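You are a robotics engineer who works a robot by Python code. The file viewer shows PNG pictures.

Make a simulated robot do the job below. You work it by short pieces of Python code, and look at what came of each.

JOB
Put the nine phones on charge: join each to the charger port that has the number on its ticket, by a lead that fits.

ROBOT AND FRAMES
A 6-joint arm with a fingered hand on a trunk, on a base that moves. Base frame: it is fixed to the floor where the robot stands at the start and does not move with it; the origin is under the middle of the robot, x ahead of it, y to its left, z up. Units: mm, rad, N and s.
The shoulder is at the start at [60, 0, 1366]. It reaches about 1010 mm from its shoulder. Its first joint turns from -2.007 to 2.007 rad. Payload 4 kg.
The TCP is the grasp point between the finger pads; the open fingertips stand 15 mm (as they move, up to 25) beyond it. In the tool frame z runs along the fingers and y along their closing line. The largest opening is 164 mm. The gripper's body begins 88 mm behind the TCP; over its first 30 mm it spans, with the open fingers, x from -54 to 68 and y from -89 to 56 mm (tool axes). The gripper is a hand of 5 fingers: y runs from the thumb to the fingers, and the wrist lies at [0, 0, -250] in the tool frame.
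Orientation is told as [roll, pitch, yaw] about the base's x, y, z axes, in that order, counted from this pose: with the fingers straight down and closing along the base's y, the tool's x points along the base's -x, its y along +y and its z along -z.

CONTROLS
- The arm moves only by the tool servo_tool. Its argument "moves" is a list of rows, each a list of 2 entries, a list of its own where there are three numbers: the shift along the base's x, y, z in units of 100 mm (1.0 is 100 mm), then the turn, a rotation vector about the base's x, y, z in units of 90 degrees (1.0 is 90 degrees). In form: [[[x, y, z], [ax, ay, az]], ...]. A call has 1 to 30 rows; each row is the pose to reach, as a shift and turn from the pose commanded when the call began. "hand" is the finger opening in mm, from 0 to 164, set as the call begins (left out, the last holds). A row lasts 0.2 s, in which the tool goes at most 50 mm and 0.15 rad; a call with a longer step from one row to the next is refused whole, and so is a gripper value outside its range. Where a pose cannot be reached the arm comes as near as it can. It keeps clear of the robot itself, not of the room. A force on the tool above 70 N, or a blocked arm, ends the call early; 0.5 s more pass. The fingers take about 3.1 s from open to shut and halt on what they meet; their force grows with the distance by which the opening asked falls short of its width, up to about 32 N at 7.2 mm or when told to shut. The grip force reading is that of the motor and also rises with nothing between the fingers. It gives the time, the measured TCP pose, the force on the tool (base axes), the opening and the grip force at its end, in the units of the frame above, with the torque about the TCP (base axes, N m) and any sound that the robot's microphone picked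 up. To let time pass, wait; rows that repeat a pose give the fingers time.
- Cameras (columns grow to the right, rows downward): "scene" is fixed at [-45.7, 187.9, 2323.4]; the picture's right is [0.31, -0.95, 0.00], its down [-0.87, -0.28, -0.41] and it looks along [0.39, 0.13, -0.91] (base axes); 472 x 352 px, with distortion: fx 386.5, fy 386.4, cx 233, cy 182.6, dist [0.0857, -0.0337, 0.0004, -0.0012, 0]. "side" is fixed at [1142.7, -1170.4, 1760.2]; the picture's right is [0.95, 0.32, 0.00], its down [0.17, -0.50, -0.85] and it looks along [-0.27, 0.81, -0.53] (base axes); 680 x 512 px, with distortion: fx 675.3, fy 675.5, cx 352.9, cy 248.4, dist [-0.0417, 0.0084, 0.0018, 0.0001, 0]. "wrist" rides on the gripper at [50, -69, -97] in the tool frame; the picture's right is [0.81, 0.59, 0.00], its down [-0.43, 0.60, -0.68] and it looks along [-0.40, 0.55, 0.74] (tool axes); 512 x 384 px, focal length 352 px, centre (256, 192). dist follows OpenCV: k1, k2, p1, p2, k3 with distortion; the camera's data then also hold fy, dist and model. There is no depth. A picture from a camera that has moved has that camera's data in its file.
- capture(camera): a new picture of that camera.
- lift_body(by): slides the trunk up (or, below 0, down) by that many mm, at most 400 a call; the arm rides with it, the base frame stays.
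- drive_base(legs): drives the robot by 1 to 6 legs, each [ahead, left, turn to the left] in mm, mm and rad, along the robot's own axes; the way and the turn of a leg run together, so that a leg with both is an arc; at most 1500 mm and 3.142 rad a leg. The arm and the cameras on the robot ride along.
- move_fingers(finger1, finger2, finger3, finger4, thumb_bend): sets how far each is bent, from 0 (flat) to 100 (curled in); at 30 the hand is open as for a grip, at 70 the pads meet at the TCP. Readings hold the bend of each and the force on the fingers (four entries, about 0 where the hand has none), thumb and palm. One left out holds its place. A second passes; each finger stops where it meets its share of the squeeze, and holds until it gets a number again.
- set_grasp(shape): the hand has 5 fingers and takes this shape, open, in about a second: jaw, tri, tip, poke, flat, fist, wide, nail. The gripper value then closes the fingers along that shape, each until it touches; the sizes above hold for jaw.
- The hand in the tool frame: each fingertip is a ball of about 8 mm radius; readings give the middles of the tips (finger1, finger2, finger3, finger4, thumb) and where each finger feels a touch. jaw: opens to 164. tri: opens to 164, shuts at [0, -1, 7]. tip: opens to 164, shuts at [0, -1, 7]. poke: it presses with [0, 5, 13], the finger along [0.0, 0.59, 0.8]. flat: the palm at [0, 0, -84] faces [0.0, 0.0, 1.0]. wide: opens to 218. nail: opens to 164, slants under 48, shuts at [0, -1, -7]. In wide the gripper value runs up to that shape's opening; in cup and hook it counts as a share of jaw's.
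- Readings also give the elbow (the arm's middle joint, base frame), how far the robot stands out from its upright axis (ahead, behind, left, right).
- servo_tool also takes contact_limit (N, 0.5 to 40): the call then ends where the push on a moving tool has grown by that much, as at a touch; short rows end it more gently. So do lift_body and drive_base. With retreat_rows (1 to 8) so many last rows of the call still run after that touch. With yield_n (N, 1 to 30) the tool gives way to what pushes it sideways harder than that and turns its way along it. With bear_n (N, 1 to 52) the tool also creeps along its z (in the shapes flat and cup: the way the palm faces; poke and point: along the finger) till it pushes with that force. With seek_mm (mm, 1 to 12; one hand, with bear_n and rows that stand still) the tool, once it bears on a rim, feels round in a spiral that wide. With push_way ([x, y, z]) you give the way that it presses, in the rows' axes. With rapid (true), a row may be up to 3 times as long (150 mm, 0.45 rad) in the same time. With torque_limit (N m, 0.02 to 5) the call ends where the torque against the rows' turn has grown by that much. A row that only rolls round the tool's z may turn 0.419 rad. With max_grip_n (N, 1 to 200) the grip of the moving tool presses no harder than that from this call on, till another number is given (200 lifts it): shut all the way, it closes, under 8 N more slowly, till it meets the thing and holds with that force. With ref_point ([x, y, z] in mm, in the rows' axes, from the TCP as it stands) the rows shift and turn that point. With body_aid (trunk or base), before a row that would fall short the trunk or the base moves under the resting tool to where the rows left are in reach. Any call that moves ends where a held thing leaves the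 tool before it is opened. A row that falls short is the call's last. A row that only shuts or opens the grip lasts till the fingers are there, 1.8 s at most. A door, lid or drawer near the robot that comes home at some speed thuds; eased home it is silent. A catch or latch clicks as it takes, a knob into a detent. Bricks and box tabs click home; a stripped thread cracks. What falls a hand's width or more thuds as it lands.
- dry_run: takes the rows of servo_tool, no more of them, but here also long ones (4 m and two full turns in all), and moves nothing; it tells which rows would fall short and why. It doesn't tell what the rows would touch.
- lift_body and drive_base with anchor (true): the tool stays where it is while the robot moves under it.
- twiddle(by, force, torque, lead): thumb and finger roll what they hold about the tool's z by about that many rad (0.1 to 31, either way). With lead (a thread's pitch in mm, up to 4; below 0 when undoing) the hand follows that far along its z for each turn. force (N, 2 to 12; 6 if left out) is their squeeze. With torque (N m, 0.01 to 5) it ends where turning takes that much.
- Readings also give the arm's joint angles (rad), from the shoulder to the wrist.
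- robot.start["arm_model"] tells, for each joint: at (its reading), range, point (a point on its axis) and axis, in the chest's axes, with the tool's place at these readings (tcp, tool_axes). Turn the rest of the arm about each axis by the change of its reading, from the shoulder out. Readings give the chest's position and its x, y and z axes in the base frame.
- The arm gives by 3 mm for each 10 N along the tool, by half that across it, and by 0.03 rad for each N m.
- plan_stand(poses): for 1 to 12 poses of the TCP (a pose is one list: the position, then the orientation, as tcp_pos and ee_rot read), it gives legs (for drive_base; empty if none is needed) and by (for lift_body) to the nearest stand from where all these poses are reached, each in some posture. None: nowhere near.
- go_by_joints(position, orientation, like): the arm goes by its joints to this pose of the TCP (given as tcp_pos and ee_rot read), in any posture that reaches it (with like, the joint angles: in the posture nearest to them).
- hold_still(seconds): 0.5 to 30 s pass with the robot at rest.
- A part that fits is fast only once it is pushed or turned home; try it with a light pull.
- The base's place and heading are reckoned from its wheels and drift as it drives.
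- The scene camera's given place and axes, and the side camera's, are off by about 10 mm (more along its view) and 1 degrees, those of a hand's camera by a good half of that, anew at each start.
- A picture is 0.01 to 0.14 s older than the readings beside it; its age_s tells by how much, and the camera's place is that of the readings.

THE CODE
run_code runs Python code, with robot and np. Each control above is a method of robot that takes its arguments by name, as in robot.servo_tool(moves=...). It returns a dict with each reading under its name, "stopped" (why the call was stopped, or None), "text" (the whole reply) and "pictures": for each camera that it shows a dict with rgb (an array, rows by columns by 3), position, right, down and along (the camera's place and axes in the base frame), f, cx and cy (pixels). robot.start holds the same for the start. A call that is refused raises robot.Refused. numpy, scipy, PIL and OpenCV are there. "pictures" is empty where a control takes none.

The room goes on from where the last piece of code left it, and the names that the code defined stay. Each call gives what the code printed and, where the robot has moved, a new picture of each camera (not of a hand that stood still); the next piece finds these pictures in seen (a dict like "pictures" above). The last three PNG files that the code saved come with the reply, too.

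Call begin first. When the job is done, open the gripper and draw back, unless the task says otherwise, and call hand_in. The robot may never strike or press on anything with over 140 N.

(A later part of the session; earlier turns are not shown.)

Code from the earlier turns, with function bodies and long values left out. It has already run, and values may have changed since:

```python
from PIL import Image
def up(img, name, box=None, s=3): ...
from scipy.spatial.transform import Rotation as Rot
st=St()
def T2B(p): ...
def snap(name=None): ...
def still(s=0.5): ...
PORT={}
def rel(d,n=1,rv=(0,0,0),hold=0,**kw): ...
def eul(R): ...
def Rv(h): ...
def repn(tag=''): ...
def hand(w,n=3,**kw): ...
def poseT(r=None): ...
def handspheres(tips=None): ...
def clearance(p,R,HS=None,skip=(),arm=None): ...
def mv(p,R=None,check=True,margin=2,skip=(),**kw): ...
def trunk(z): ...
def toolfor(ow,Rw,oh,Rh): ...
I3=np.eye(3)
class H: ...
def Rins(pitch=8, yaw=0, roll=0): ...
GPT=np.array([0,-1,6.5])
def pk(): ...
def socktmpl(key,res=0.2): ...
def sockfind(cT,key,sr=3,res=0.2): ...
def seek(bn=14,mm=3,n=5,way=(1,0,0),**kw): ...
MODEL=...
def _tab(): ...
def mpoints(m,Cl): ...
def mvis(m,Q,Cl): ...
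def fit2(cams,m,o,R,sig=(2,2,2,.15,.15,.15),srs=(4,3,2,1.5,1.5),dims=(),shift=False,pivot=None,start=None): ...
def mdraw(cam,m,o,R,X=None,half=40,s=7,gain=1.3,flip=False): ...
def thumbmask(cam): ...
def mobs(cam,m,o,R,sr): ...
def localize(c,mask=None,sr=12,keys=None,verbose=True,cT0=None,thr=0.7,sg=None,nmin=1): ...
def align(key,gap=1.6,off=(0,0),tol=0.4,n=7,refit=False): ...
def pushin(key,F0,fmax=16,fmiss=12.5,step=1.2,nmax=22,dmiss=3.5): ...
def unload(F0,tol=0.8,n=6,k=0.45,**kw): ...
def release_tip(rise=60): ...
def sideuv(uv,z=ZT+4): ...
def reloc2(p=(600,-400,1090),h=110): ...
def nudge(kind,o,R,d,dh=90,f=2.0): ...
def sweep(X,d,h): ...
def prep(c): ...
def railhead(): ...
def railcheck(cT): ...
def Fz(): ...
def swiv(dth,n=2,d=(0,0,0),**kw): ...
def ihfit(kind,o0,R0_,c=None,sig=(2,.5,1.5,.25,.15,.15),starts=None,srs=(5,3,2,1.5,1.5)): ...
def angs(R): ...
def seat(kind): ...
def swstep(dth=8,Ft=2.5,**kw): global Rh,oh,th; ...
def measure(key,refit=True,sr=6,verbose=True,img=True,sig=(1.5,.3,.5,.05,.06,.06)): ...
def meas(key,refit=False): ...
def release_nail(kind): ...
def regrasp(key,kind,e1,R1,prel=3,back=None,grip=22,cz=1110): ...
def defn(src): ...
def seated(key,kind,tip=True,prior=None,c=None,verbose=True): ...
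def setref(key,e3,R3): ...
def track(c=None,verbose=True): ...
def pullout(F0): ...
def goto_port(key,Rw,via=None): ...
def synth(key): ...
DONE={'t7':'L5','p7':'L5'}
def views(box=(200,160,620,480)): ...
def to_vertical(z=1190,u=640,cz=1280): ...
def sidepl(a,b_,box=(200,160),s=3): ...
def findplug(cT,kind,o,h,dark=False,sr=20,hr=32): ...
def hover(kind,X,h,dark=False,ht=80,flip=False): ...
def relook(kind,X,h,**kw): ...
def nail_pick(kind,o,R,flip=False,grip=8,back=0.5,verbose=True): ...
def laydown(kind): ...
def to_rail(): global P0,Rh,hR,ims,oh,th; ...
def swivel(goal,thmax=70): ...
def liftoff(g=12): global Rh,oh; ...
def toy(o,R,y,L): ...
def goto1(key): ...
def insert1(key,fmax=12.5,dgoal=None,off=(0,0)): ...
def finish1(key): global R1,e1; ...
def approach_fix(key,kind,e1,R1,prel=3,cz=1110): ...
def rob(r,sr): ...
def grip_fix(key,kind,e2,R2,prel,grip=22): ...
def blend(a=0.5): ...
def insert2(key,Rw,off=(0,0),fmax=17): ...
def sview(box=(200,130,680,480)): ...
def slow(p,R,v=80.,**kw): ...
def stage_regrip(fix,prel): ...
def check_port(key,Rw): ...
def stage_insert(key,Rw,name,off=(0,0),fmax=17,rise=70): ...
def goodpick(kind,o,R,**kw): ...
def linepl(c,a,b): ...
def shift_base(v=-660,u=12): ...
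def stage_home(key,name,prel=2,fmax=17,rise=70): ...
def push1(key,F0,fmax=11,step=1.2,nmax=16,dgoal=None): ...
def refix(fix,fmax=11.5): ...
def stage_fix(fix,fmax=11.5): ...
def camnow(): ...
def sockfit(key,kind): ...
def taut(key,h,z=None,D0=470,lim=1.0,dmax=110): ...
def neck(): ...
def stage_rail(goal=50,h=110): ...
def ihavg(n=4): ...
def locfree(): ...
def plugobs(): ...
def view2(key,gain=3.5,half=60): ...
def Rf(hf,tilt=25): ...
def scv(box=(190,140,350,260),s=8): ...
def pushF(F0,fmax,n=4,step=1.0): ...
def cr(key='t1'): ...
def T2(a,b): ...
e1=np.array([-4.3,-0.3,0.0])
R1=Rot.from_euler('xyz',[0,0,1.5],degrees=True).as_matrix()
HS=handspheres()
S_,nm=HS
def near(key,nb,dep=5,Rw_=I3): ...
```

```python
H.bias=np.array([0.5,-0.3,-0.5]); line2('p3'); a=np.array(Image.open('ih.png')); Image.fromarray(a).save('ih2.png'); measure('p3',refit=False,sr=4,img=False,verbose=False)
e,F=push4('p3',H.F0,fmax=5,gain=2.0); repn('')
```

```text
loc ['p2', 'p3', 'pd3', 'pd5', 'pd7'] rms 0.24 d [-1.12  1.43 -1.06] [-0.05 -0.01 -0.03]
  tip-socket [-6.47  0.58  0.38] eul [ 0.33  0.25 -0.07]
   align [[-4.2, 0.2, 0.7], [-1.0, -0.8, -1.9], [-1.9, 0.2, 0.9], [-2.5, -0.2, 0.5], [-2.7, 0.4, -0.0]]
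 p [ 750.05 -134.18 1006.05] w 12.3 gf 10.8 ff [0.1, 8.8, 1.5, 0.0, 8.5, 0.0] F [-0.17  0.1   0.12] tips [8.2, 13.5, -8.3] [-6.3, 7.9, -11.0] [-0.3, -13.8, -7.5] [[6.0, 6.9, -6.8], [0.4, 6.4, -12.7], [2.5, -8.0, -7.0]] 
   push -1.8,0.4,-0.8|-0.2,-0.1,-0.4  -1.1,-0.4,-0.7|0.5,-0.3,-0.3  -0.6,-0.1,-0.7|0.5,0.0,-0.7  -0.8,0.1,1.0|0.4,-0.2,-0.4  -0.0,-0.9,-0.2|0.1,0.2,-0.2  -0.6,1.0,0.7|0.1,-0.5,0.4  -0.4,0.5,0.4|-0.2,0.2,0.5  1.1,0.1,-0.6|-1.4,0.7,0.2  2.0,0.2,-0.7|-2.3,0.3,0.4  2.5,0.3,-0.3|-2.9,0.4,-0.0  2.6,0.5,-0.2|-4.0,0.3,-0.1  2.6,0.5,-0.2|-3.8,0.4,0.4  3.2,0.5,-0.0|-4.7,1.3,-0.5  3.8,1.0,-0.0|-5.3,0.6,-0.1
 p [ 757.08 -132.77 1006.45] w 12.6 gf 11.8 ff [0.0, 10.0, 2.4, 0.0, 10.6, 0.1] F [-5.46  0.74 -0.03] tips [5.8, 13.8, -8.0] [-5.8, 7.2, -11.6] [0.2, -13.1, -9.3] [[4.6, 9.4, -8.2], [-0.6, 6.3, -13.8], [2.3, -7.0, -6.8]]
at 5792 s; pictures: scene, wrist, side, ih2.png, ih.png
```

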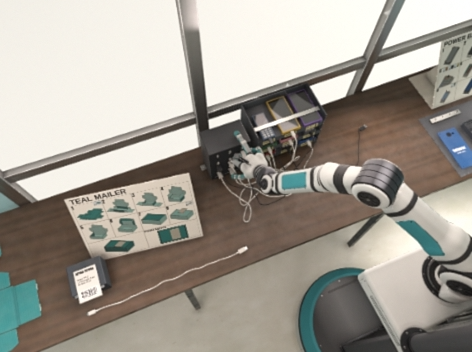

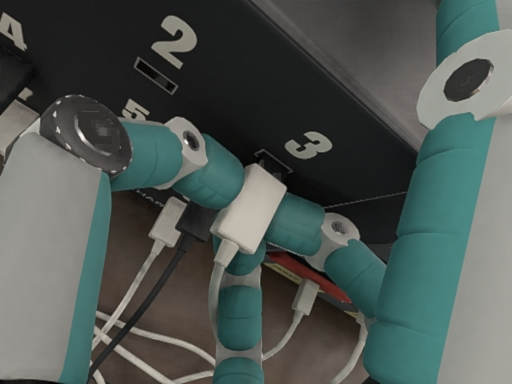

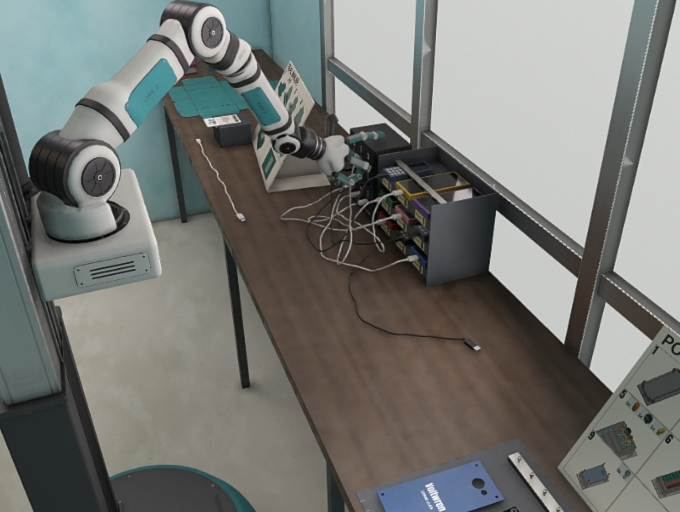

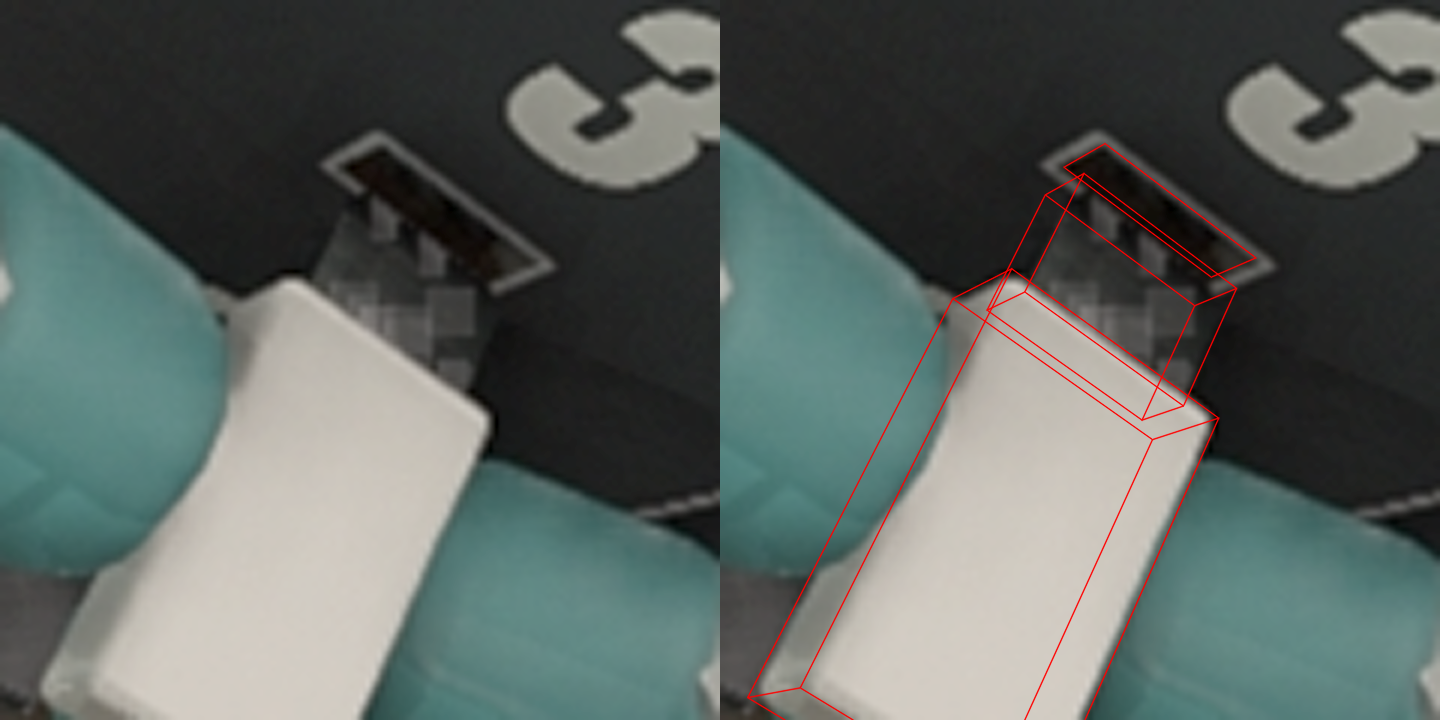

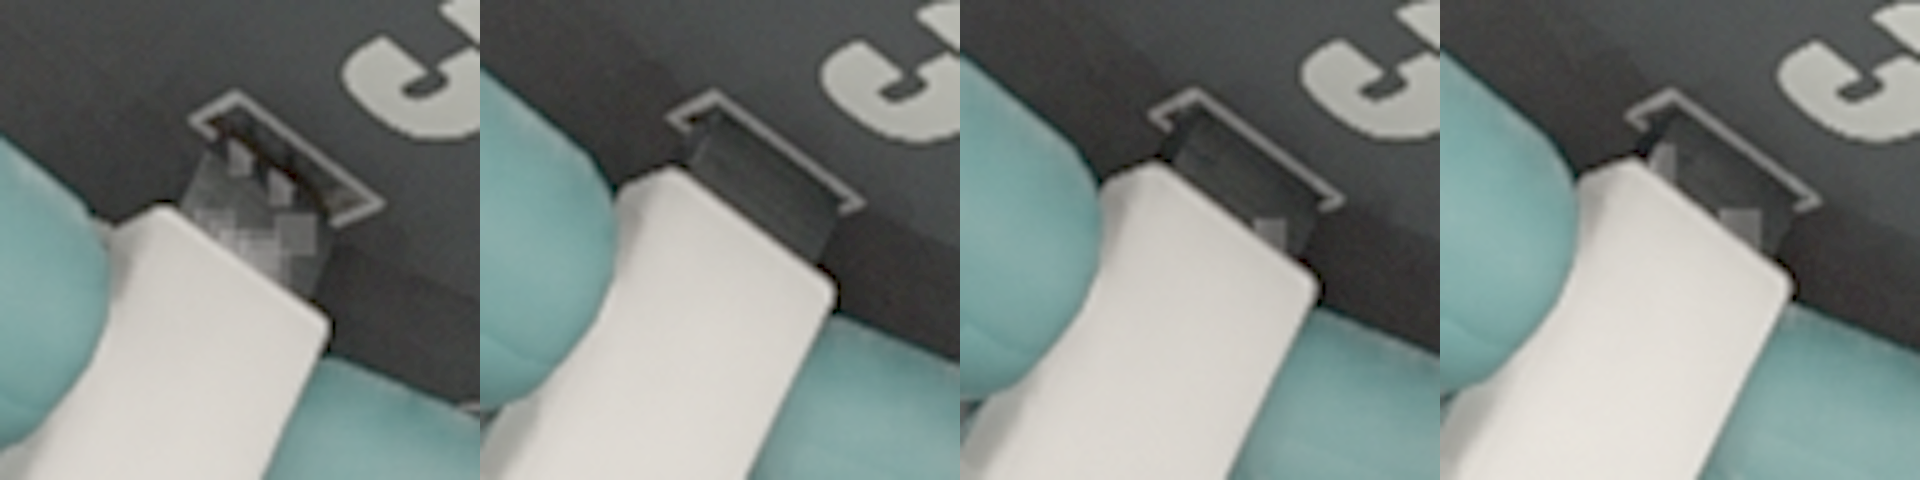

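```python
H.bias=np.zeros(3); im0=sockfit('p3','A'); pushF(H.F0,11,n=7); im1=sockfit('p3','A'); Image.fromarray(np.hstack([im0,im1])).save('ih.png'); repn('')
```

```text
fit [-6.2 -0.1 -0.3] [ 2.  -3.5 -1.7] 35.2 True
    [-5.8  1.1  0.2] [ 756.2 -131.8 1005.8]
    [-6.6  1.3 -0.2] [ 756.4 -131.3 1006.8]
    [-7.6  0.9 -0. ] [ 756.9 -131.1 1006.4]
    [-7.9  0.4  0. ] [ 757.6 -131.9 1004.9]
    [-8.9  1.3 -0.5] [ 758.4 -132.3 1006.9]
    [-10.2   1.1   0.1] [ 758.9 -132.1 1006.5]
    [-10.5   1.   -0.7] [ 759.8 -131.4 1005.5]
  fit [-4.9  0.3 -0.6] [ 0.7 -7.1 -3.7] 35.5 True
 p [ 759.85 -131.4  1005.45] w 13.6 gf 12.0 ff [0.0, 12.4, 2.8, 0.0, 12.4, 0.1] F [-10.72   1.05  -0.57] tips [4.7, 14.9, -10.3] [-7.5, 7.6, -11.1] [0.5, -12.4, -9.3] [[3.4, 8.9, -9.1], [-2.2, 5.8, -12.9], [2.2, -7.5, -7.4]]
at 5798 s; pictures: scene, wrist, side, ih.png
```

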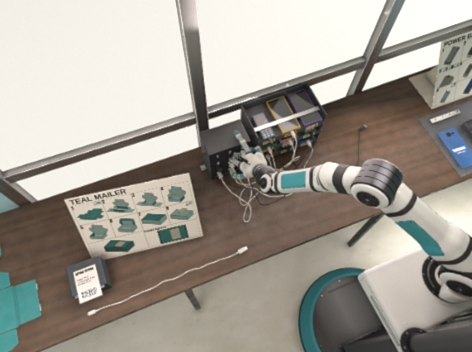

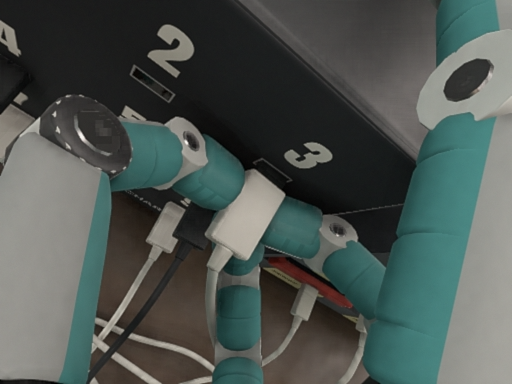

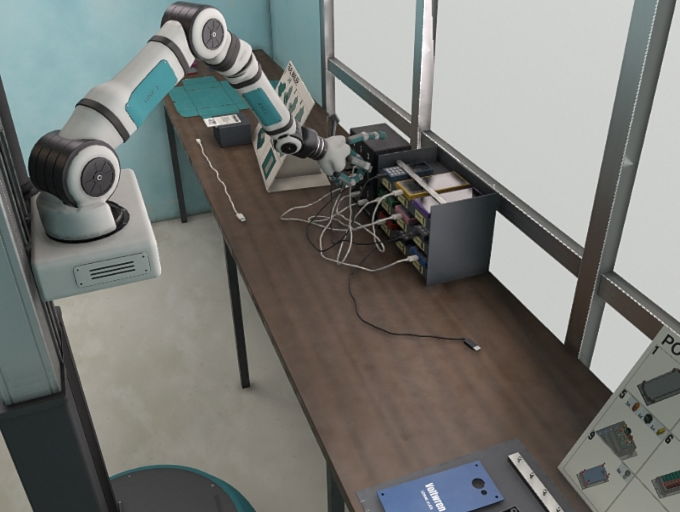

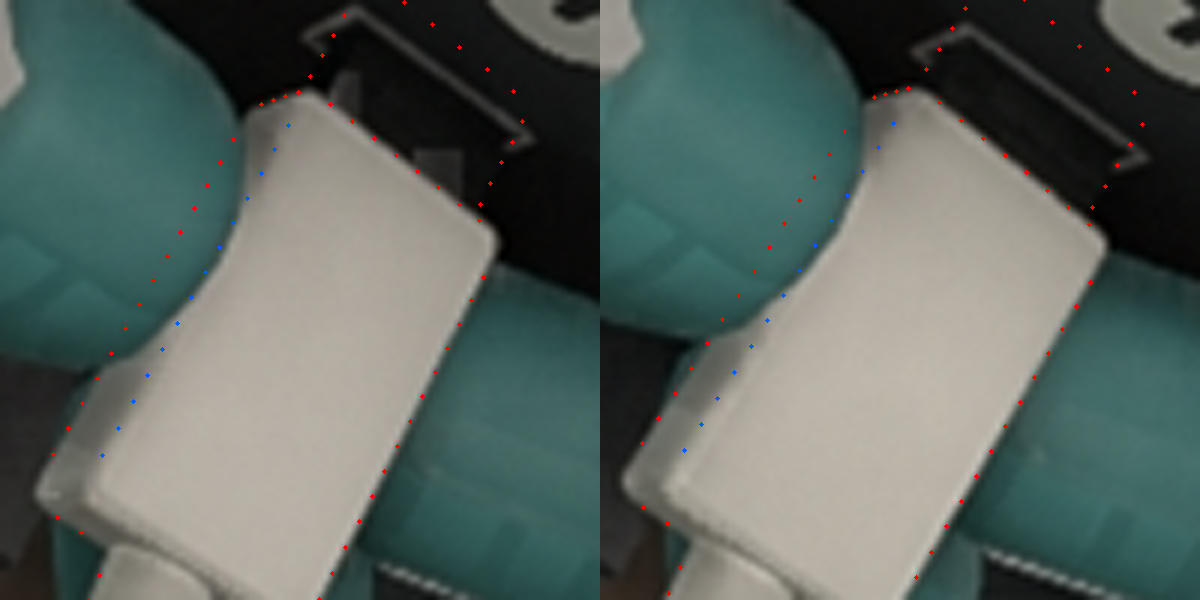

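```python
defn('''
def square(key,g=0.8,gt=(1,1,1)):
    pt,Rt0=toolfromcam(H.cT); rv=Rot.from_matrix(H.sR.T).as_rotvec()*g*np.array(gt); tipv=PORT[key]+[2,0,0]-pt
    rel([0,0,0],3,rv=rv,hold=3,ref_point=[float(x) for x in T2B(tipv)]); print('  sq',np.degrees(rv).round(1),(Fz()-H.F0).round(1))
def pushS(F0,fmax,n=8,step=0.9):
    for i in range(n):
        if (Fz()-F0)[0]<-fmax: break
        rel([step,0,0],1,hold=3); print('   ',(Fz()-F0).round(1),poseT()[0].round(1))
''')
rel([-2.5,0,0],1,hold=3); print(Fz()-H.F0); sockfit('p3','A'); square('p3',0.8); im0=sockfit('p3','A'); pushS(H.F0,12); im1=sockfit('p3','A'); Image.fromarray(np.hstack([im0,im1])).save('ih.png'); repn('')
```

```text
[-8.06 -0.52 -0.53]
  fit [-4.7  0.2 -0.5] [ 1.2 -6.1 -3.7] 35.3 True
  sq [-0.8  4.9  2.9] [-6.6  0.7 -0. ]
  fit [-4.5 -0.2  0.1] [ 1.4  0.6 -0.4] 36.2 True
    [-6.9  0.4 -0.3] [ 758.6 -132.1 1006.9]
    [-8.7  0.4 -0.4] [ 759.1 -131.9 1006.8]
    [-10.    0.1  -0.6] [ 760.  -132.4 1006.4]
    [-10.5   0.4  -0.4] [ 760.5 -132.4 1006.3]
    [-11.7   0.7  -0.3] [ 761.3 -130.7 1006.2]
    [-12.5   0.5  -0.6] [ 761.8 -130.7 1006.1]
  fit [-4.2  0.1 -0. ] [ 1.6 -0.6 -1.9] 36.6 True
 p [ 761.83 -130.68 1006.05] w 13.2 gf 11.8 ff [0.0, 12.5, 3.2, 0.0, 12.9, 0.1] F [-12.64   0.6   -0.5 ] tips [4.0, 14.0, -9.9] [-7.5, 7.6, -11.1] [0.5, -12.4, -9.3] [[2.7, 9.5, -10.7], [-2.6, 5.8, -14.0], [2.9, -7.1, -7.1]]
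at 5806 s; pictures: scene, wrist, side, ih.png
```

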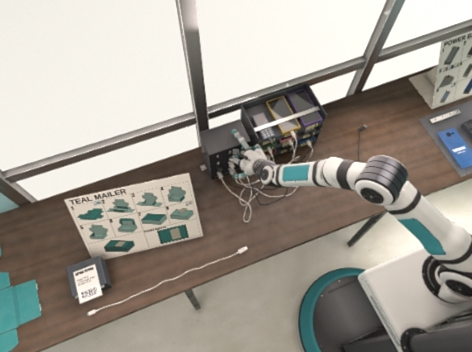

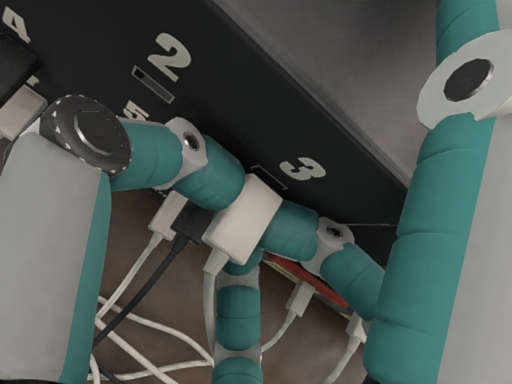

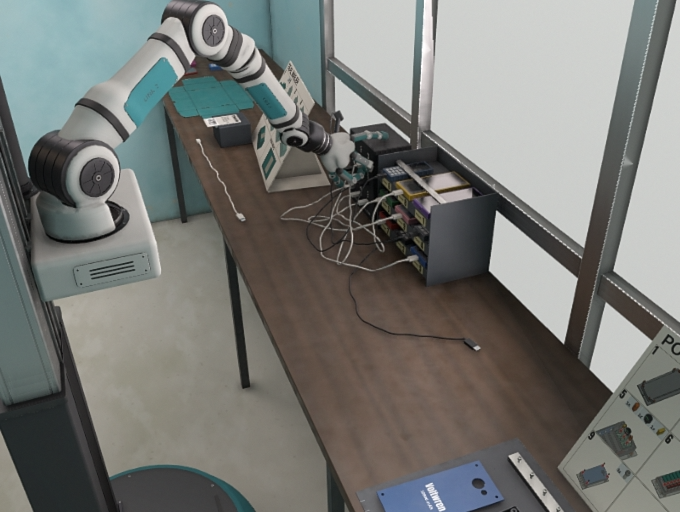

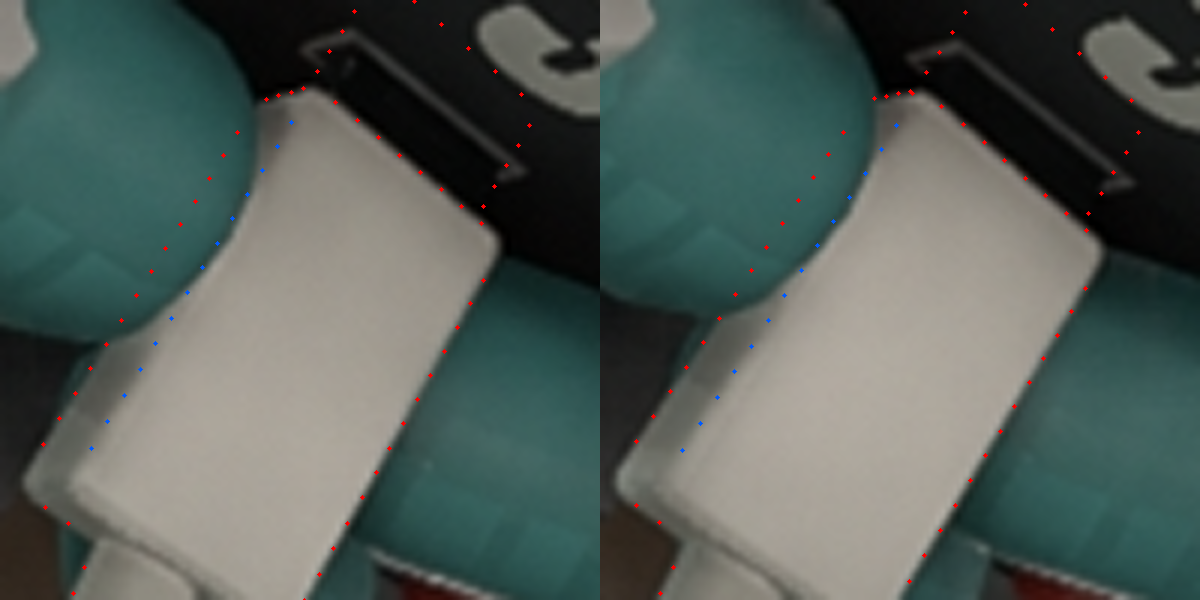

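```python
finish2('p3',fmax=5); print(e1,eul(R1)); sc=sview()
```

```text
unload [ 0.4 -0.5  0.3]
  fit [-4.1 -0.1  0.2] [ 2.2  0.5 -0. ] 37.4 True
  fit [-4.4  0.9  0.7] [-2.1  3.1 -6.6] 54.0 True
  fit [-4.1  0.8  0.6] [ 0.6  1.3 -6.1] 53.9 True
[-4.11  0.82  0.64] [ 0.56  1.33 -6.15]
at 5819 s; pictures: scene, wrist, side, ih.png, side.png
```

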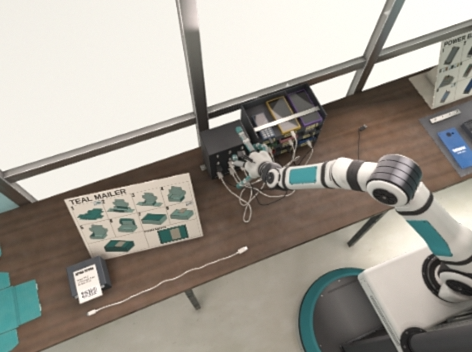

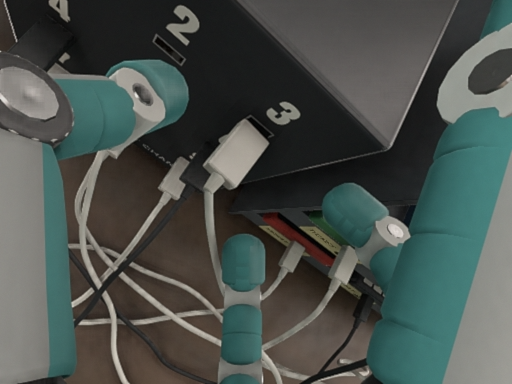

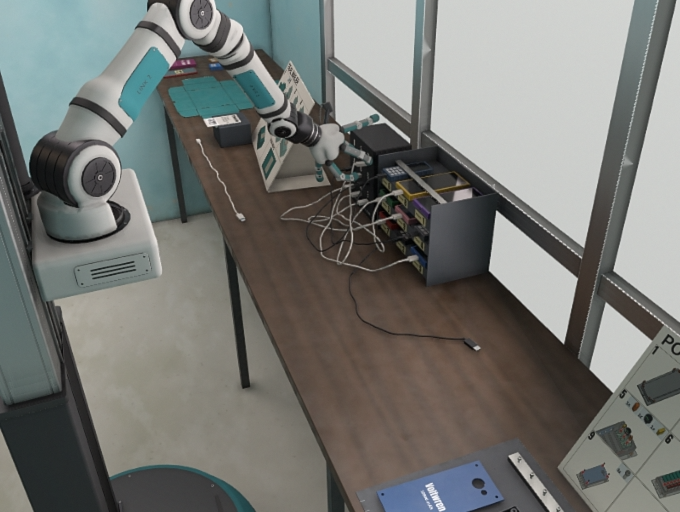

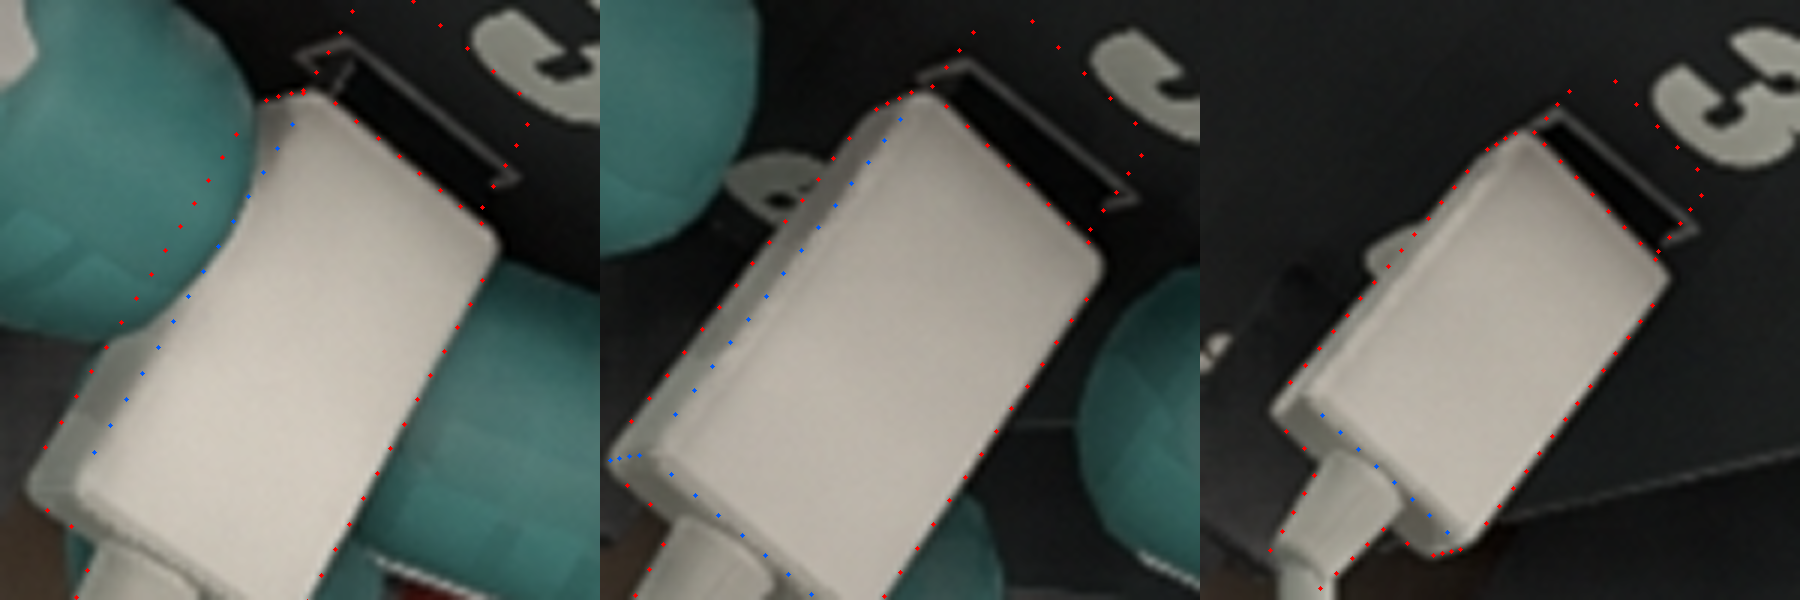

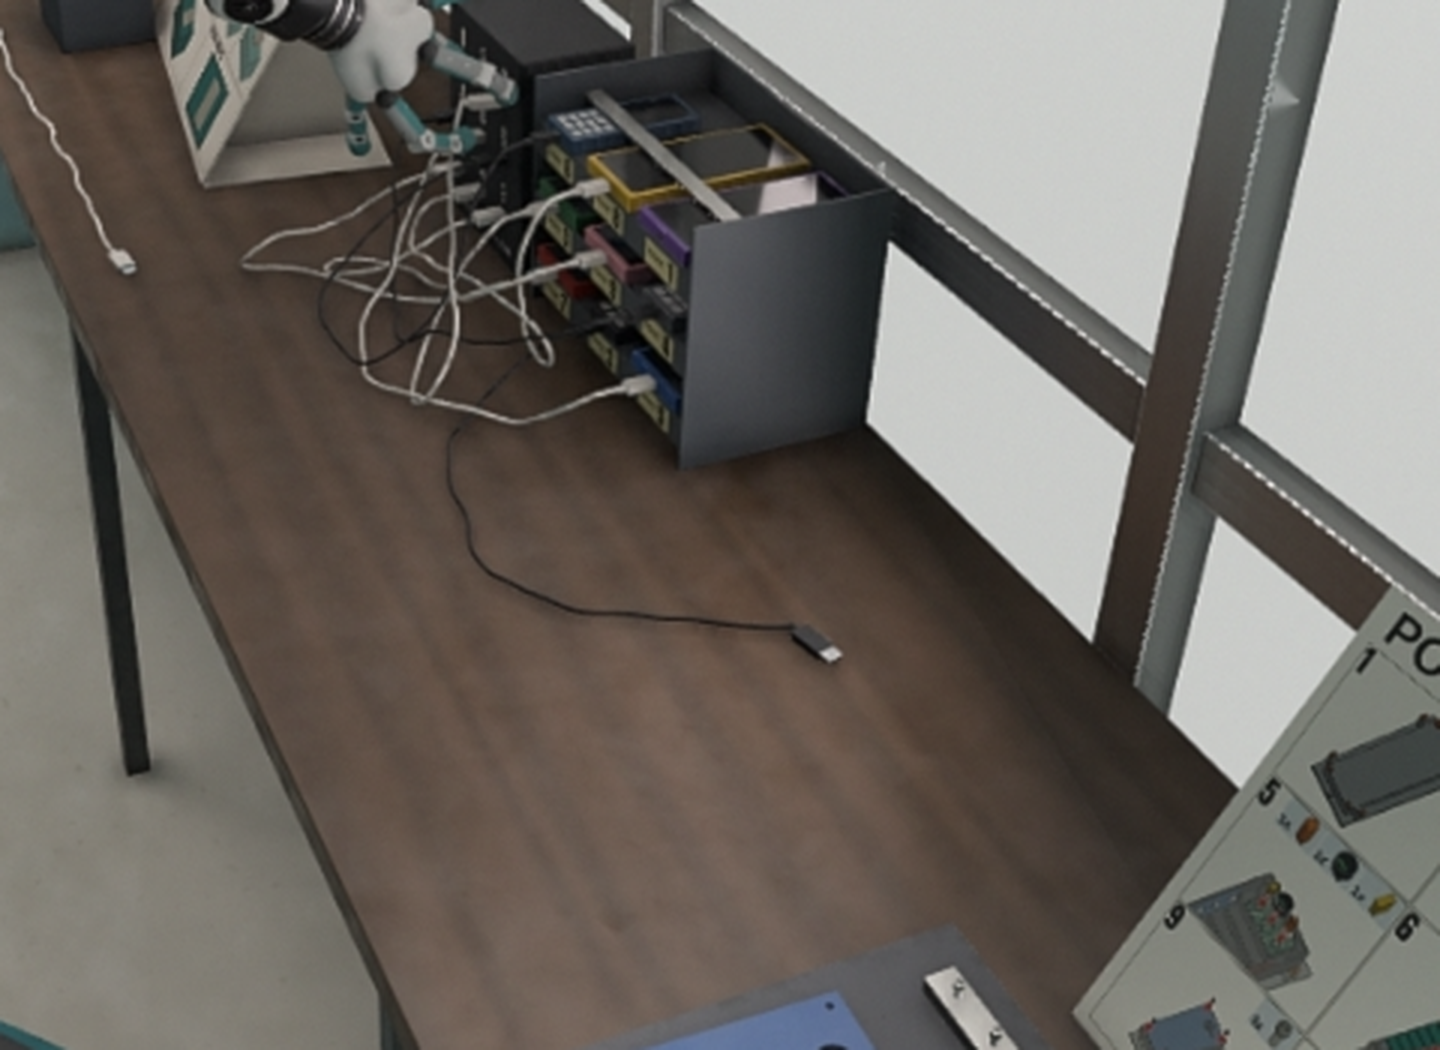

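```python
approach_first('p3','A',e1,R1,2); a=snap()['rgb'].copy(); approach_last('p3','A',e1,R1,2); Image.fromarray(H.sim).save('ih.png'); up(a,'w.png',s=2)
back=MODEL['A']['L']-9; a_=eul(H.R2); Rg=Rins(a_[1]+2,a_[2]*0.5); print(clearance(PORT['p3']+H.e2-back*H.R2[:,0]-Rg@GPT+[5,0,0],Rg))
```

```text
seated p3 [-4.2   0.79  0.73] [-0.1  1.7 -7.1] 82 0.3 54.3 
  q [-0.717, 0.744, 0.0, 1.71, 0.948, -1.058, 2.599]
(4.5, 'plug_p5', 'finger3.1')
at 5834 s; pictures: scene, wrist, side, ih.png, w.png
```

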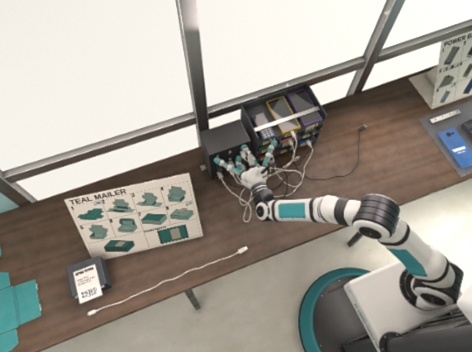

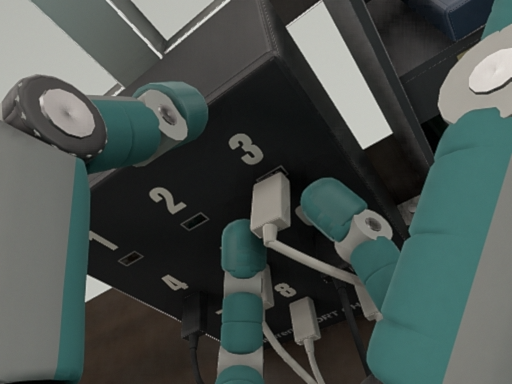

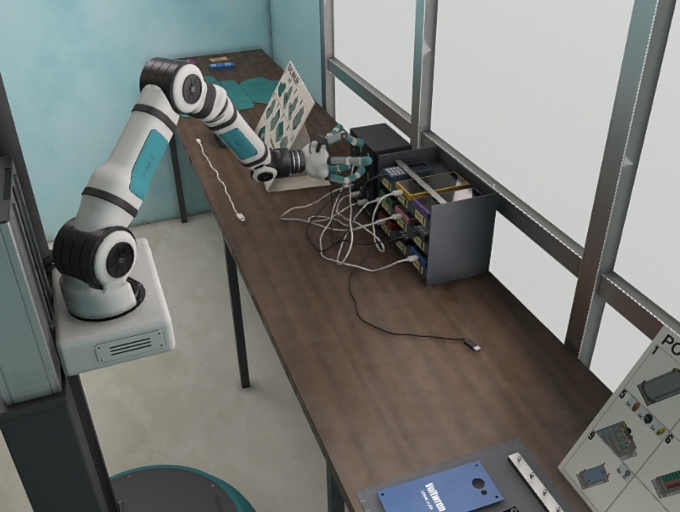

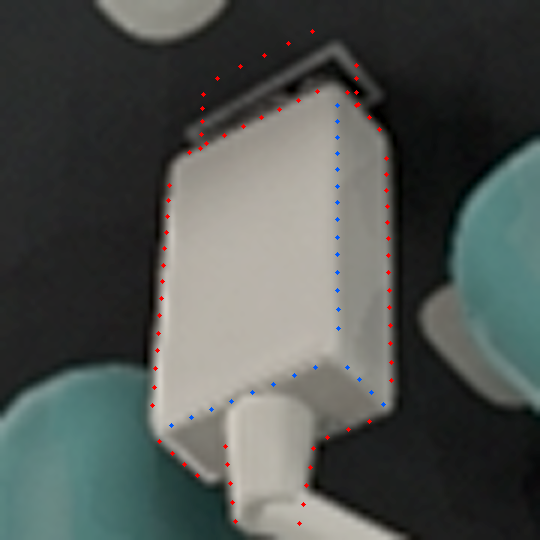

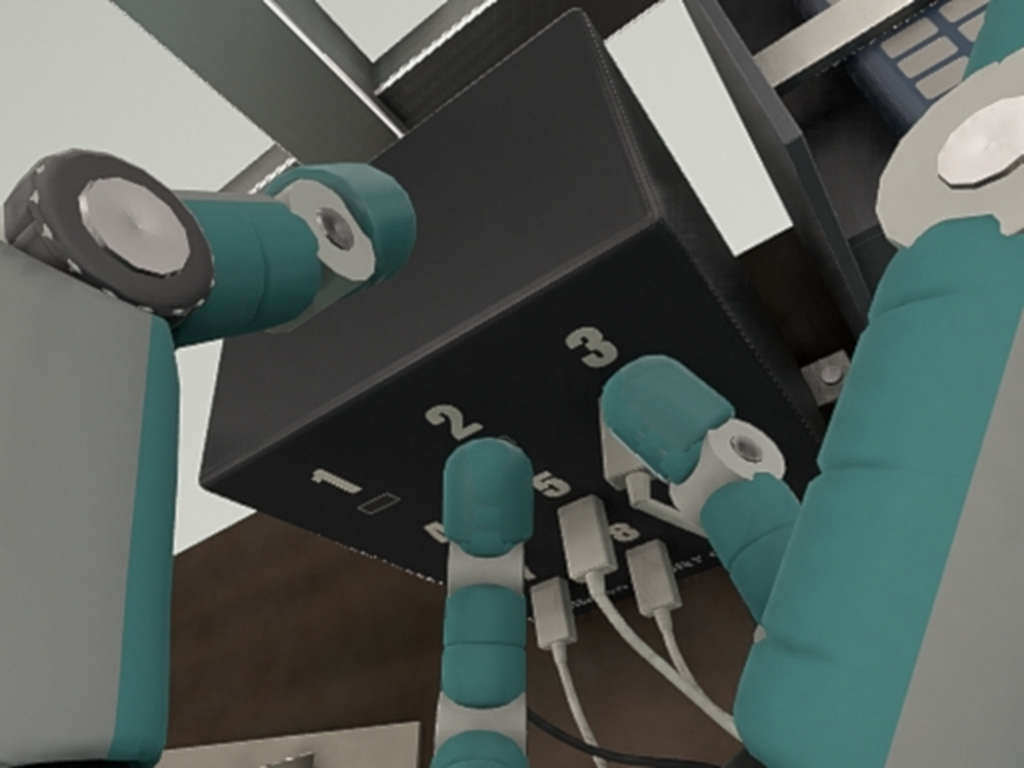

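```python
grip_fix('p3','A',H.e2,H.R2,2); Image.fromarray(H.im).save('ih.png'); up(snap()['rgb'],'w.png',s=2)
```

```text
seated p3 [-4.3   0.75  0.8 ] [-0.2  1.7 -7.1] 82 0.3 54.7 
  seated p3 [-4.26  0.17  0.52] [-0.5  1.2 -6.8] 58 0.51 29.8 
  grip err [ 0.6  0.2 -0. ] F [ 0.2 -0.1 -0.2]
  gripped p [ 737.86 -131.75 1016.69] w 4.4 gf 21.6 ff [0.0, 14.7, 14.6, 0.0, 21.0, 0.1] F [0.56 0.05 0.2 ] tips [6.3, 7.7, 6.6] [-6.5, 8.8, 6.0] [-0.1, -9.4, 5.4] [[4.3, 5.0, 6.3], [-3.2, 4.2, 6.6], [-0.1, -4.9, 5.9]] 
  seated p3 [-5.07  0.51  0.52] [-1.3 -0.  -6.9] 51 0.48 26.9 
  inhand [ 1.82 -0.63 25.06] [3.4 3.6 0.4]
at 5845 s; pictures: scene, wrist, side, ih.png, w.png
```

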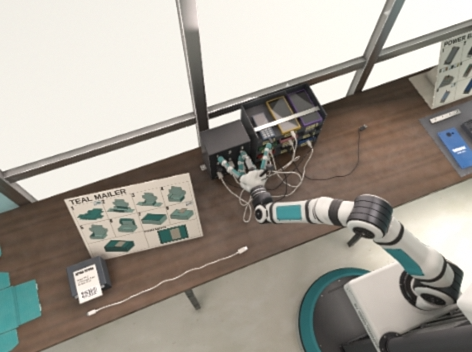

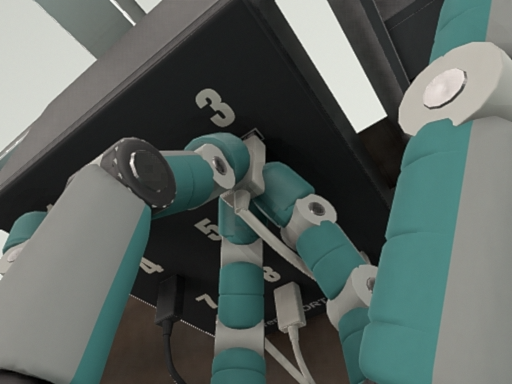

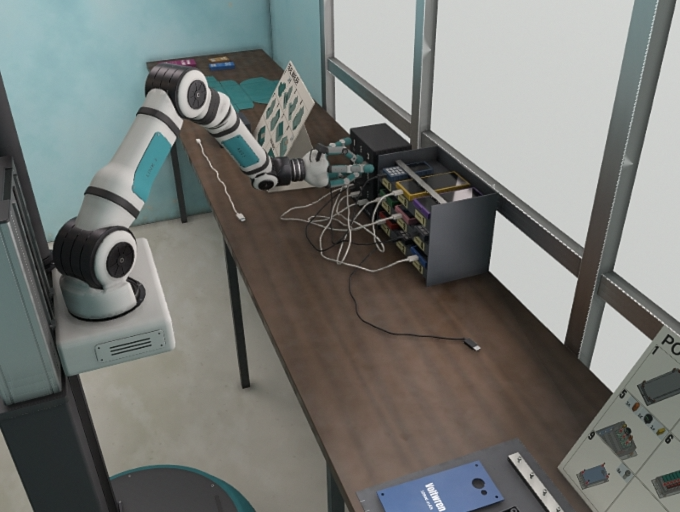

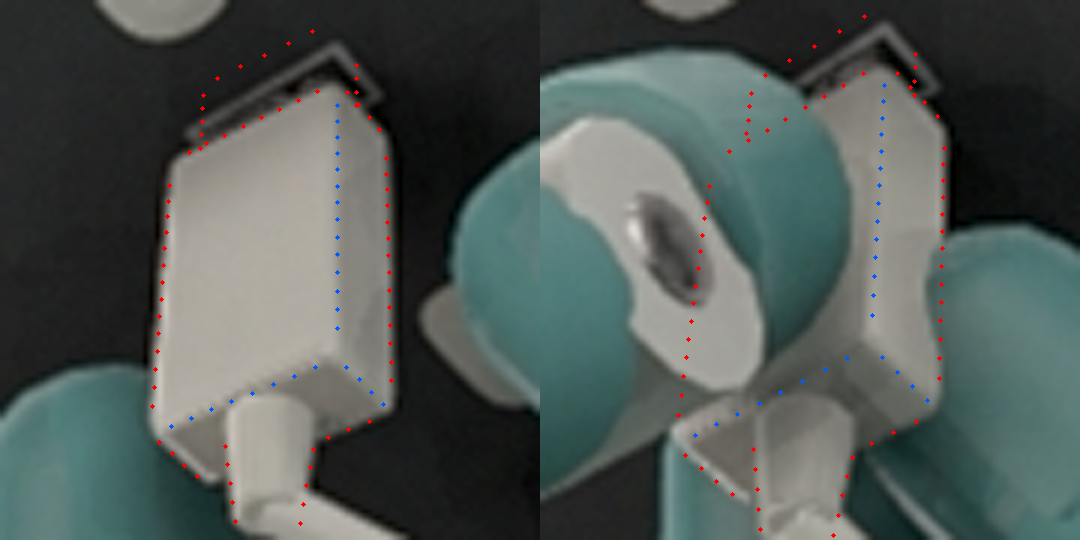

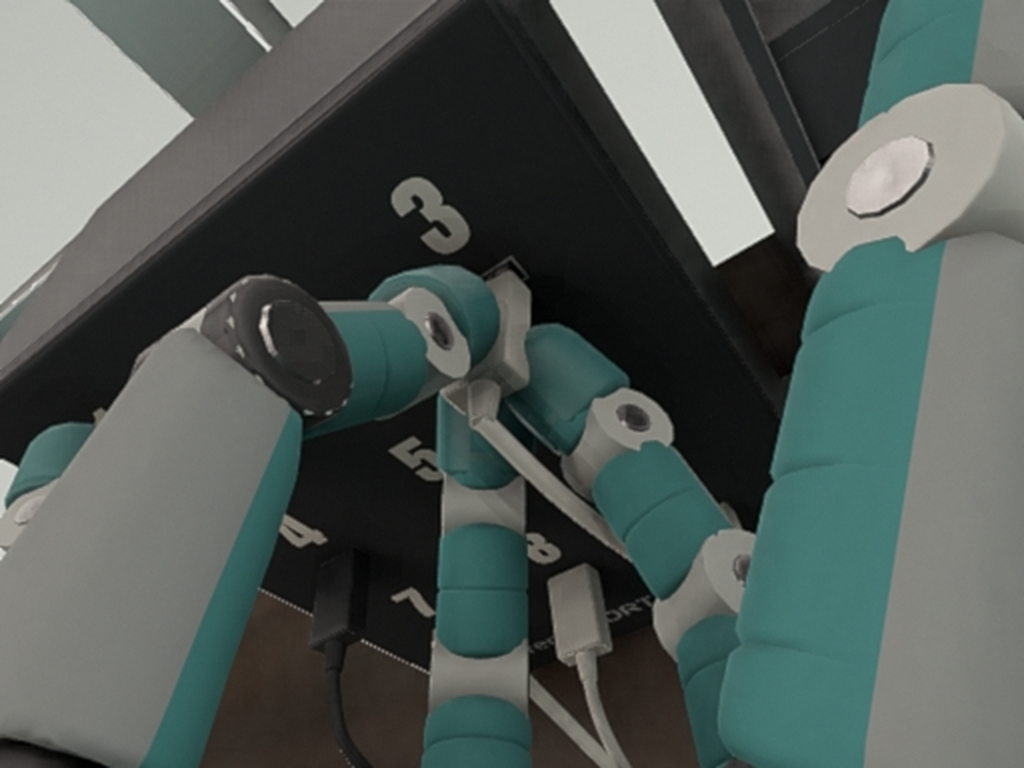

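```python
H.d=None; e=meas('p3'); e=meas('p3'); print(e,eul(H.Rw))
rv=np.radians([0,0,6.0]); p,R=poseT(); print(clearance(p+[6,-3,0],Rot.from_rotvec(rv).as_matrix()@R))
rel([0.5,0,0],3,rv=rv,hold=3,ref_point=[float(x) for x in T2B(PORT['p3']+[2,0,0]-H.pt)]); print((Fz()-H.F0).round(1)); unload(H.F0,n=2,tol=1.5); track(); H.F1=H.F0
e,F=pushin('p3',H.F0,fmax=17,fmiss=16,dmiss=4,step=1.4); track(); Image.fromarray(H.tim).save('ih.png'); repn('')
if e[0]>9.6:
    print(unload(H.F1,tol=1.2)); hand(22,6); rel([-2,0,4],2,hold=2,hand=32); rel([-2,0,6],2,hold=3,hand=50); rel([-3,0,16],3,hold=2,contact_limit=3); still(0.5); e,R_=seated('p3','A',tip=False); Image.fromarray(H.sim).save('ih.png'); DONE['p3']='L2'
```

```text
[ 3.87 -0.57  0.52] [-0.   -0.   -6.86]
(7.1, 'plug_t6', 'finger1.2')
[0.4 0.1 0.6]
  track d [-0.09 -0.35  0.05] [-0.4 -0.2 -1. ] 25.8 ref 28.0
   push 4.4,-0.2,0.7|-1.4,-0.3,0.1  4.7,-0.1,0.6|-4.4,-0.0,0.3  3.9,-0.8,0.9|-7.8,0.4,0.0  6.3,0.5,-0.5|-10.3,0.5,1.1  5.8,-0.0,0.2|-11.7,0.3,0.5  8.0,0.4,0.7|-9.0,0.3,1.2  8.5,0.7,0.6|-9.7,-0.4,1.3  10.7,0.4,0.7|-11.9,-0.8,0.3  10.9,0.6,0.7|-15.2,-1.6,-0.1  9.7,-0.1,1.1|-17.5,-0.4,0.3
  track d [-1.56 -0.22  0.08] [-0.5 -0.3 -0.3] 24.9 ref 28.0
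 p [ 744.83 -135.04 1016.79] w 5.0 gf 22.4 ff [0.0, 18.8, 17.8, 0.0, 25.1, 0.1] F [-17.31  -0.47   0.13] tips [6.0, 8.5, 6.2] [-6.5, 8.8, 6.0] [-0.1, -9.4, 5.4] [[4.2, 4.8, 5.7], [-3.9, 4.7, 6.6], [-0.2, -4.0, 5.5]] 
[ 0.63  1.07 -0.57]
  seated p3 [0.56 0.27 0.29] [-0.9 -0.5 -1. ] 79 0.36 51.1
at 5864 s; pictures: scene, wrist, side, ih.png
```

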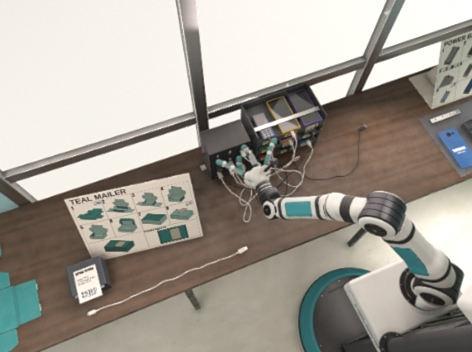

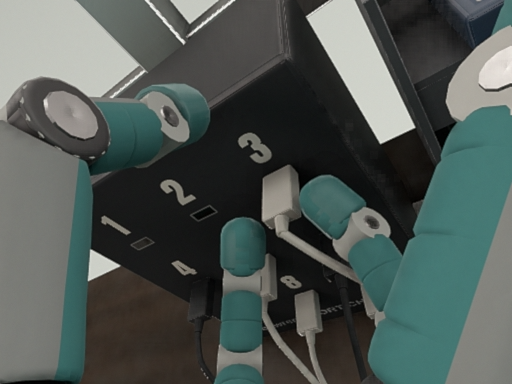

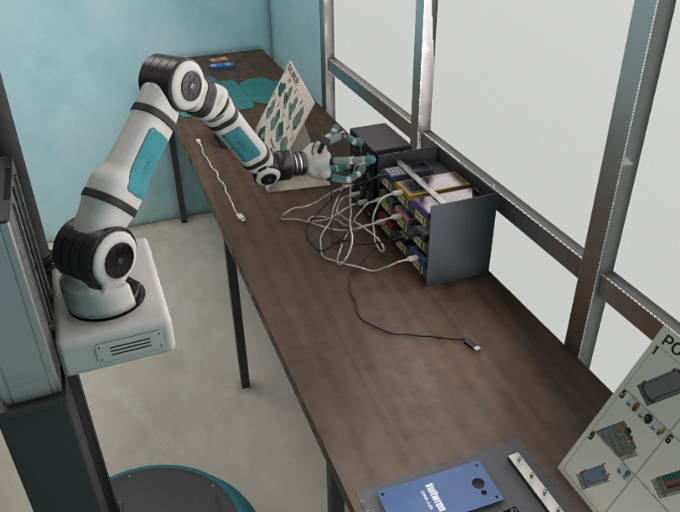

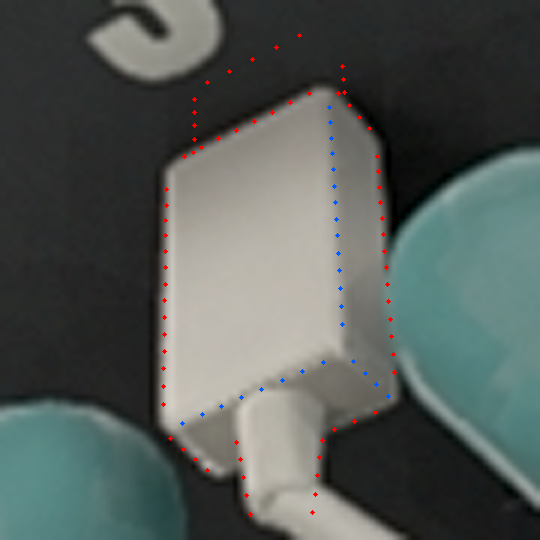

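```python
plugobs(); rel([-6,0,50],5,hold=1,contact_limit=4); print(st.r['stopped']); rel([-10,-20,40],4,hold=1,contact_limit=4); to_vertical(); X,h=sidepl((797,630),(838,660),box=(200,130)); print(X,h)
H.kind='A'; H.dark=True; H.bias=np.zeros(3); H.off=np.zeros(2)
mv([680,-680,1130],Rv(-40)); o,R=hover('A',X,h); Image.fromarray(H.im).save('ih.png'); print(st.r['joint angles'])
```

```text
None
vertical [0.012, 0.464, 0.0, 1.62, 0.005, 1.058, 1.573]
[ 757.05 -712.8   855.3 ] -75.05564611699889
plug [ 760.3 -729.1  855. ] -77.5 90 0.52 48.1
[0.33, 1.436, 0.0, 0.492, 0.0, 1.21, 2.566]
at 5888 s; pictures: scene, wrist, side, ih.png
```

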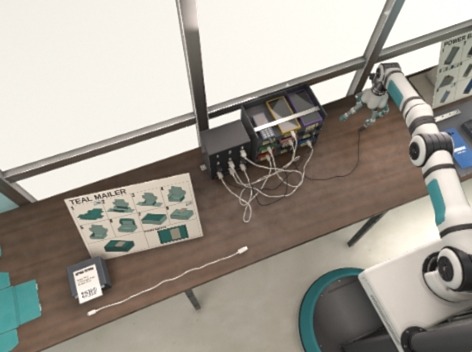

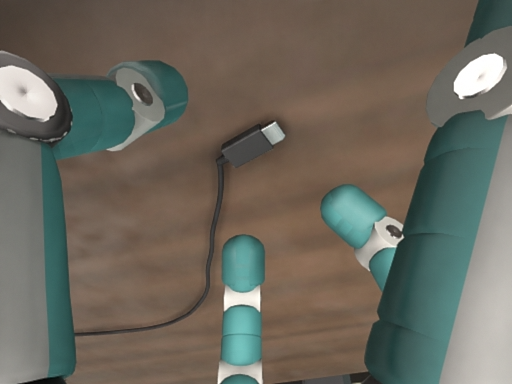

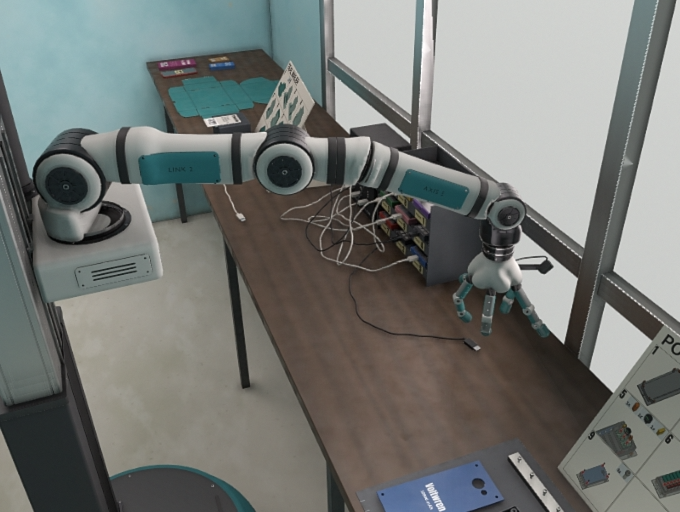

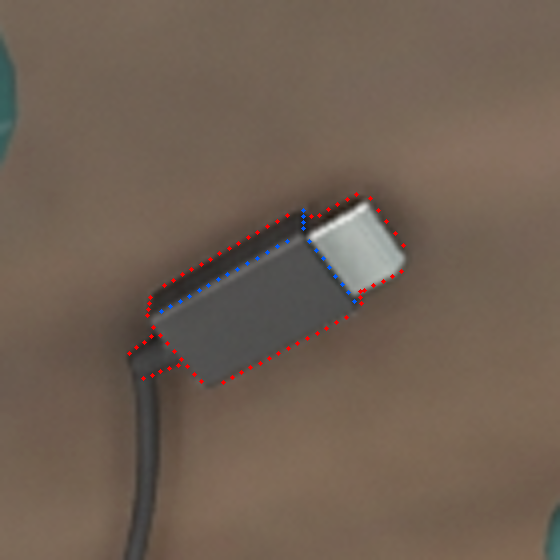

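```python
trunk(1170); still(0.5); print(st.r['joint angles'])
o,R=relook('A',o-14*R[:,0],eul(R)[2]); ok=goodpick('A',o,R,back=0.7); print(ok)
```

```text
[0.328, 1.243, 0.0, 0.592, 0.0, 1.304, 2.567]
plug [ 760.  -727.8  855. ] -77.8 92 0.53 46.7
picked p [ 757.64 -712.    874.09] w 16.6 gf 8.1 ff [0.0, 3.8, 2.8, 0.0, 6.6, 0.1] F [-0.04  0.14 -0.07] tips [8.7, 13.0, -8.9] [-9.0, 13.2, -7.3] [-0.2, -15.6, -8.0] [[9.3, 5.8, -4.4], [-8.8, 5.6, -3.9], [0.5, -9.9, -7.9]] 
  in hand [14.2 -0.6 -3.9] th 1 yaw 0 roll 4 24.9
True
at 5902 s; pictures: scene, wrist, side, ih.png
```

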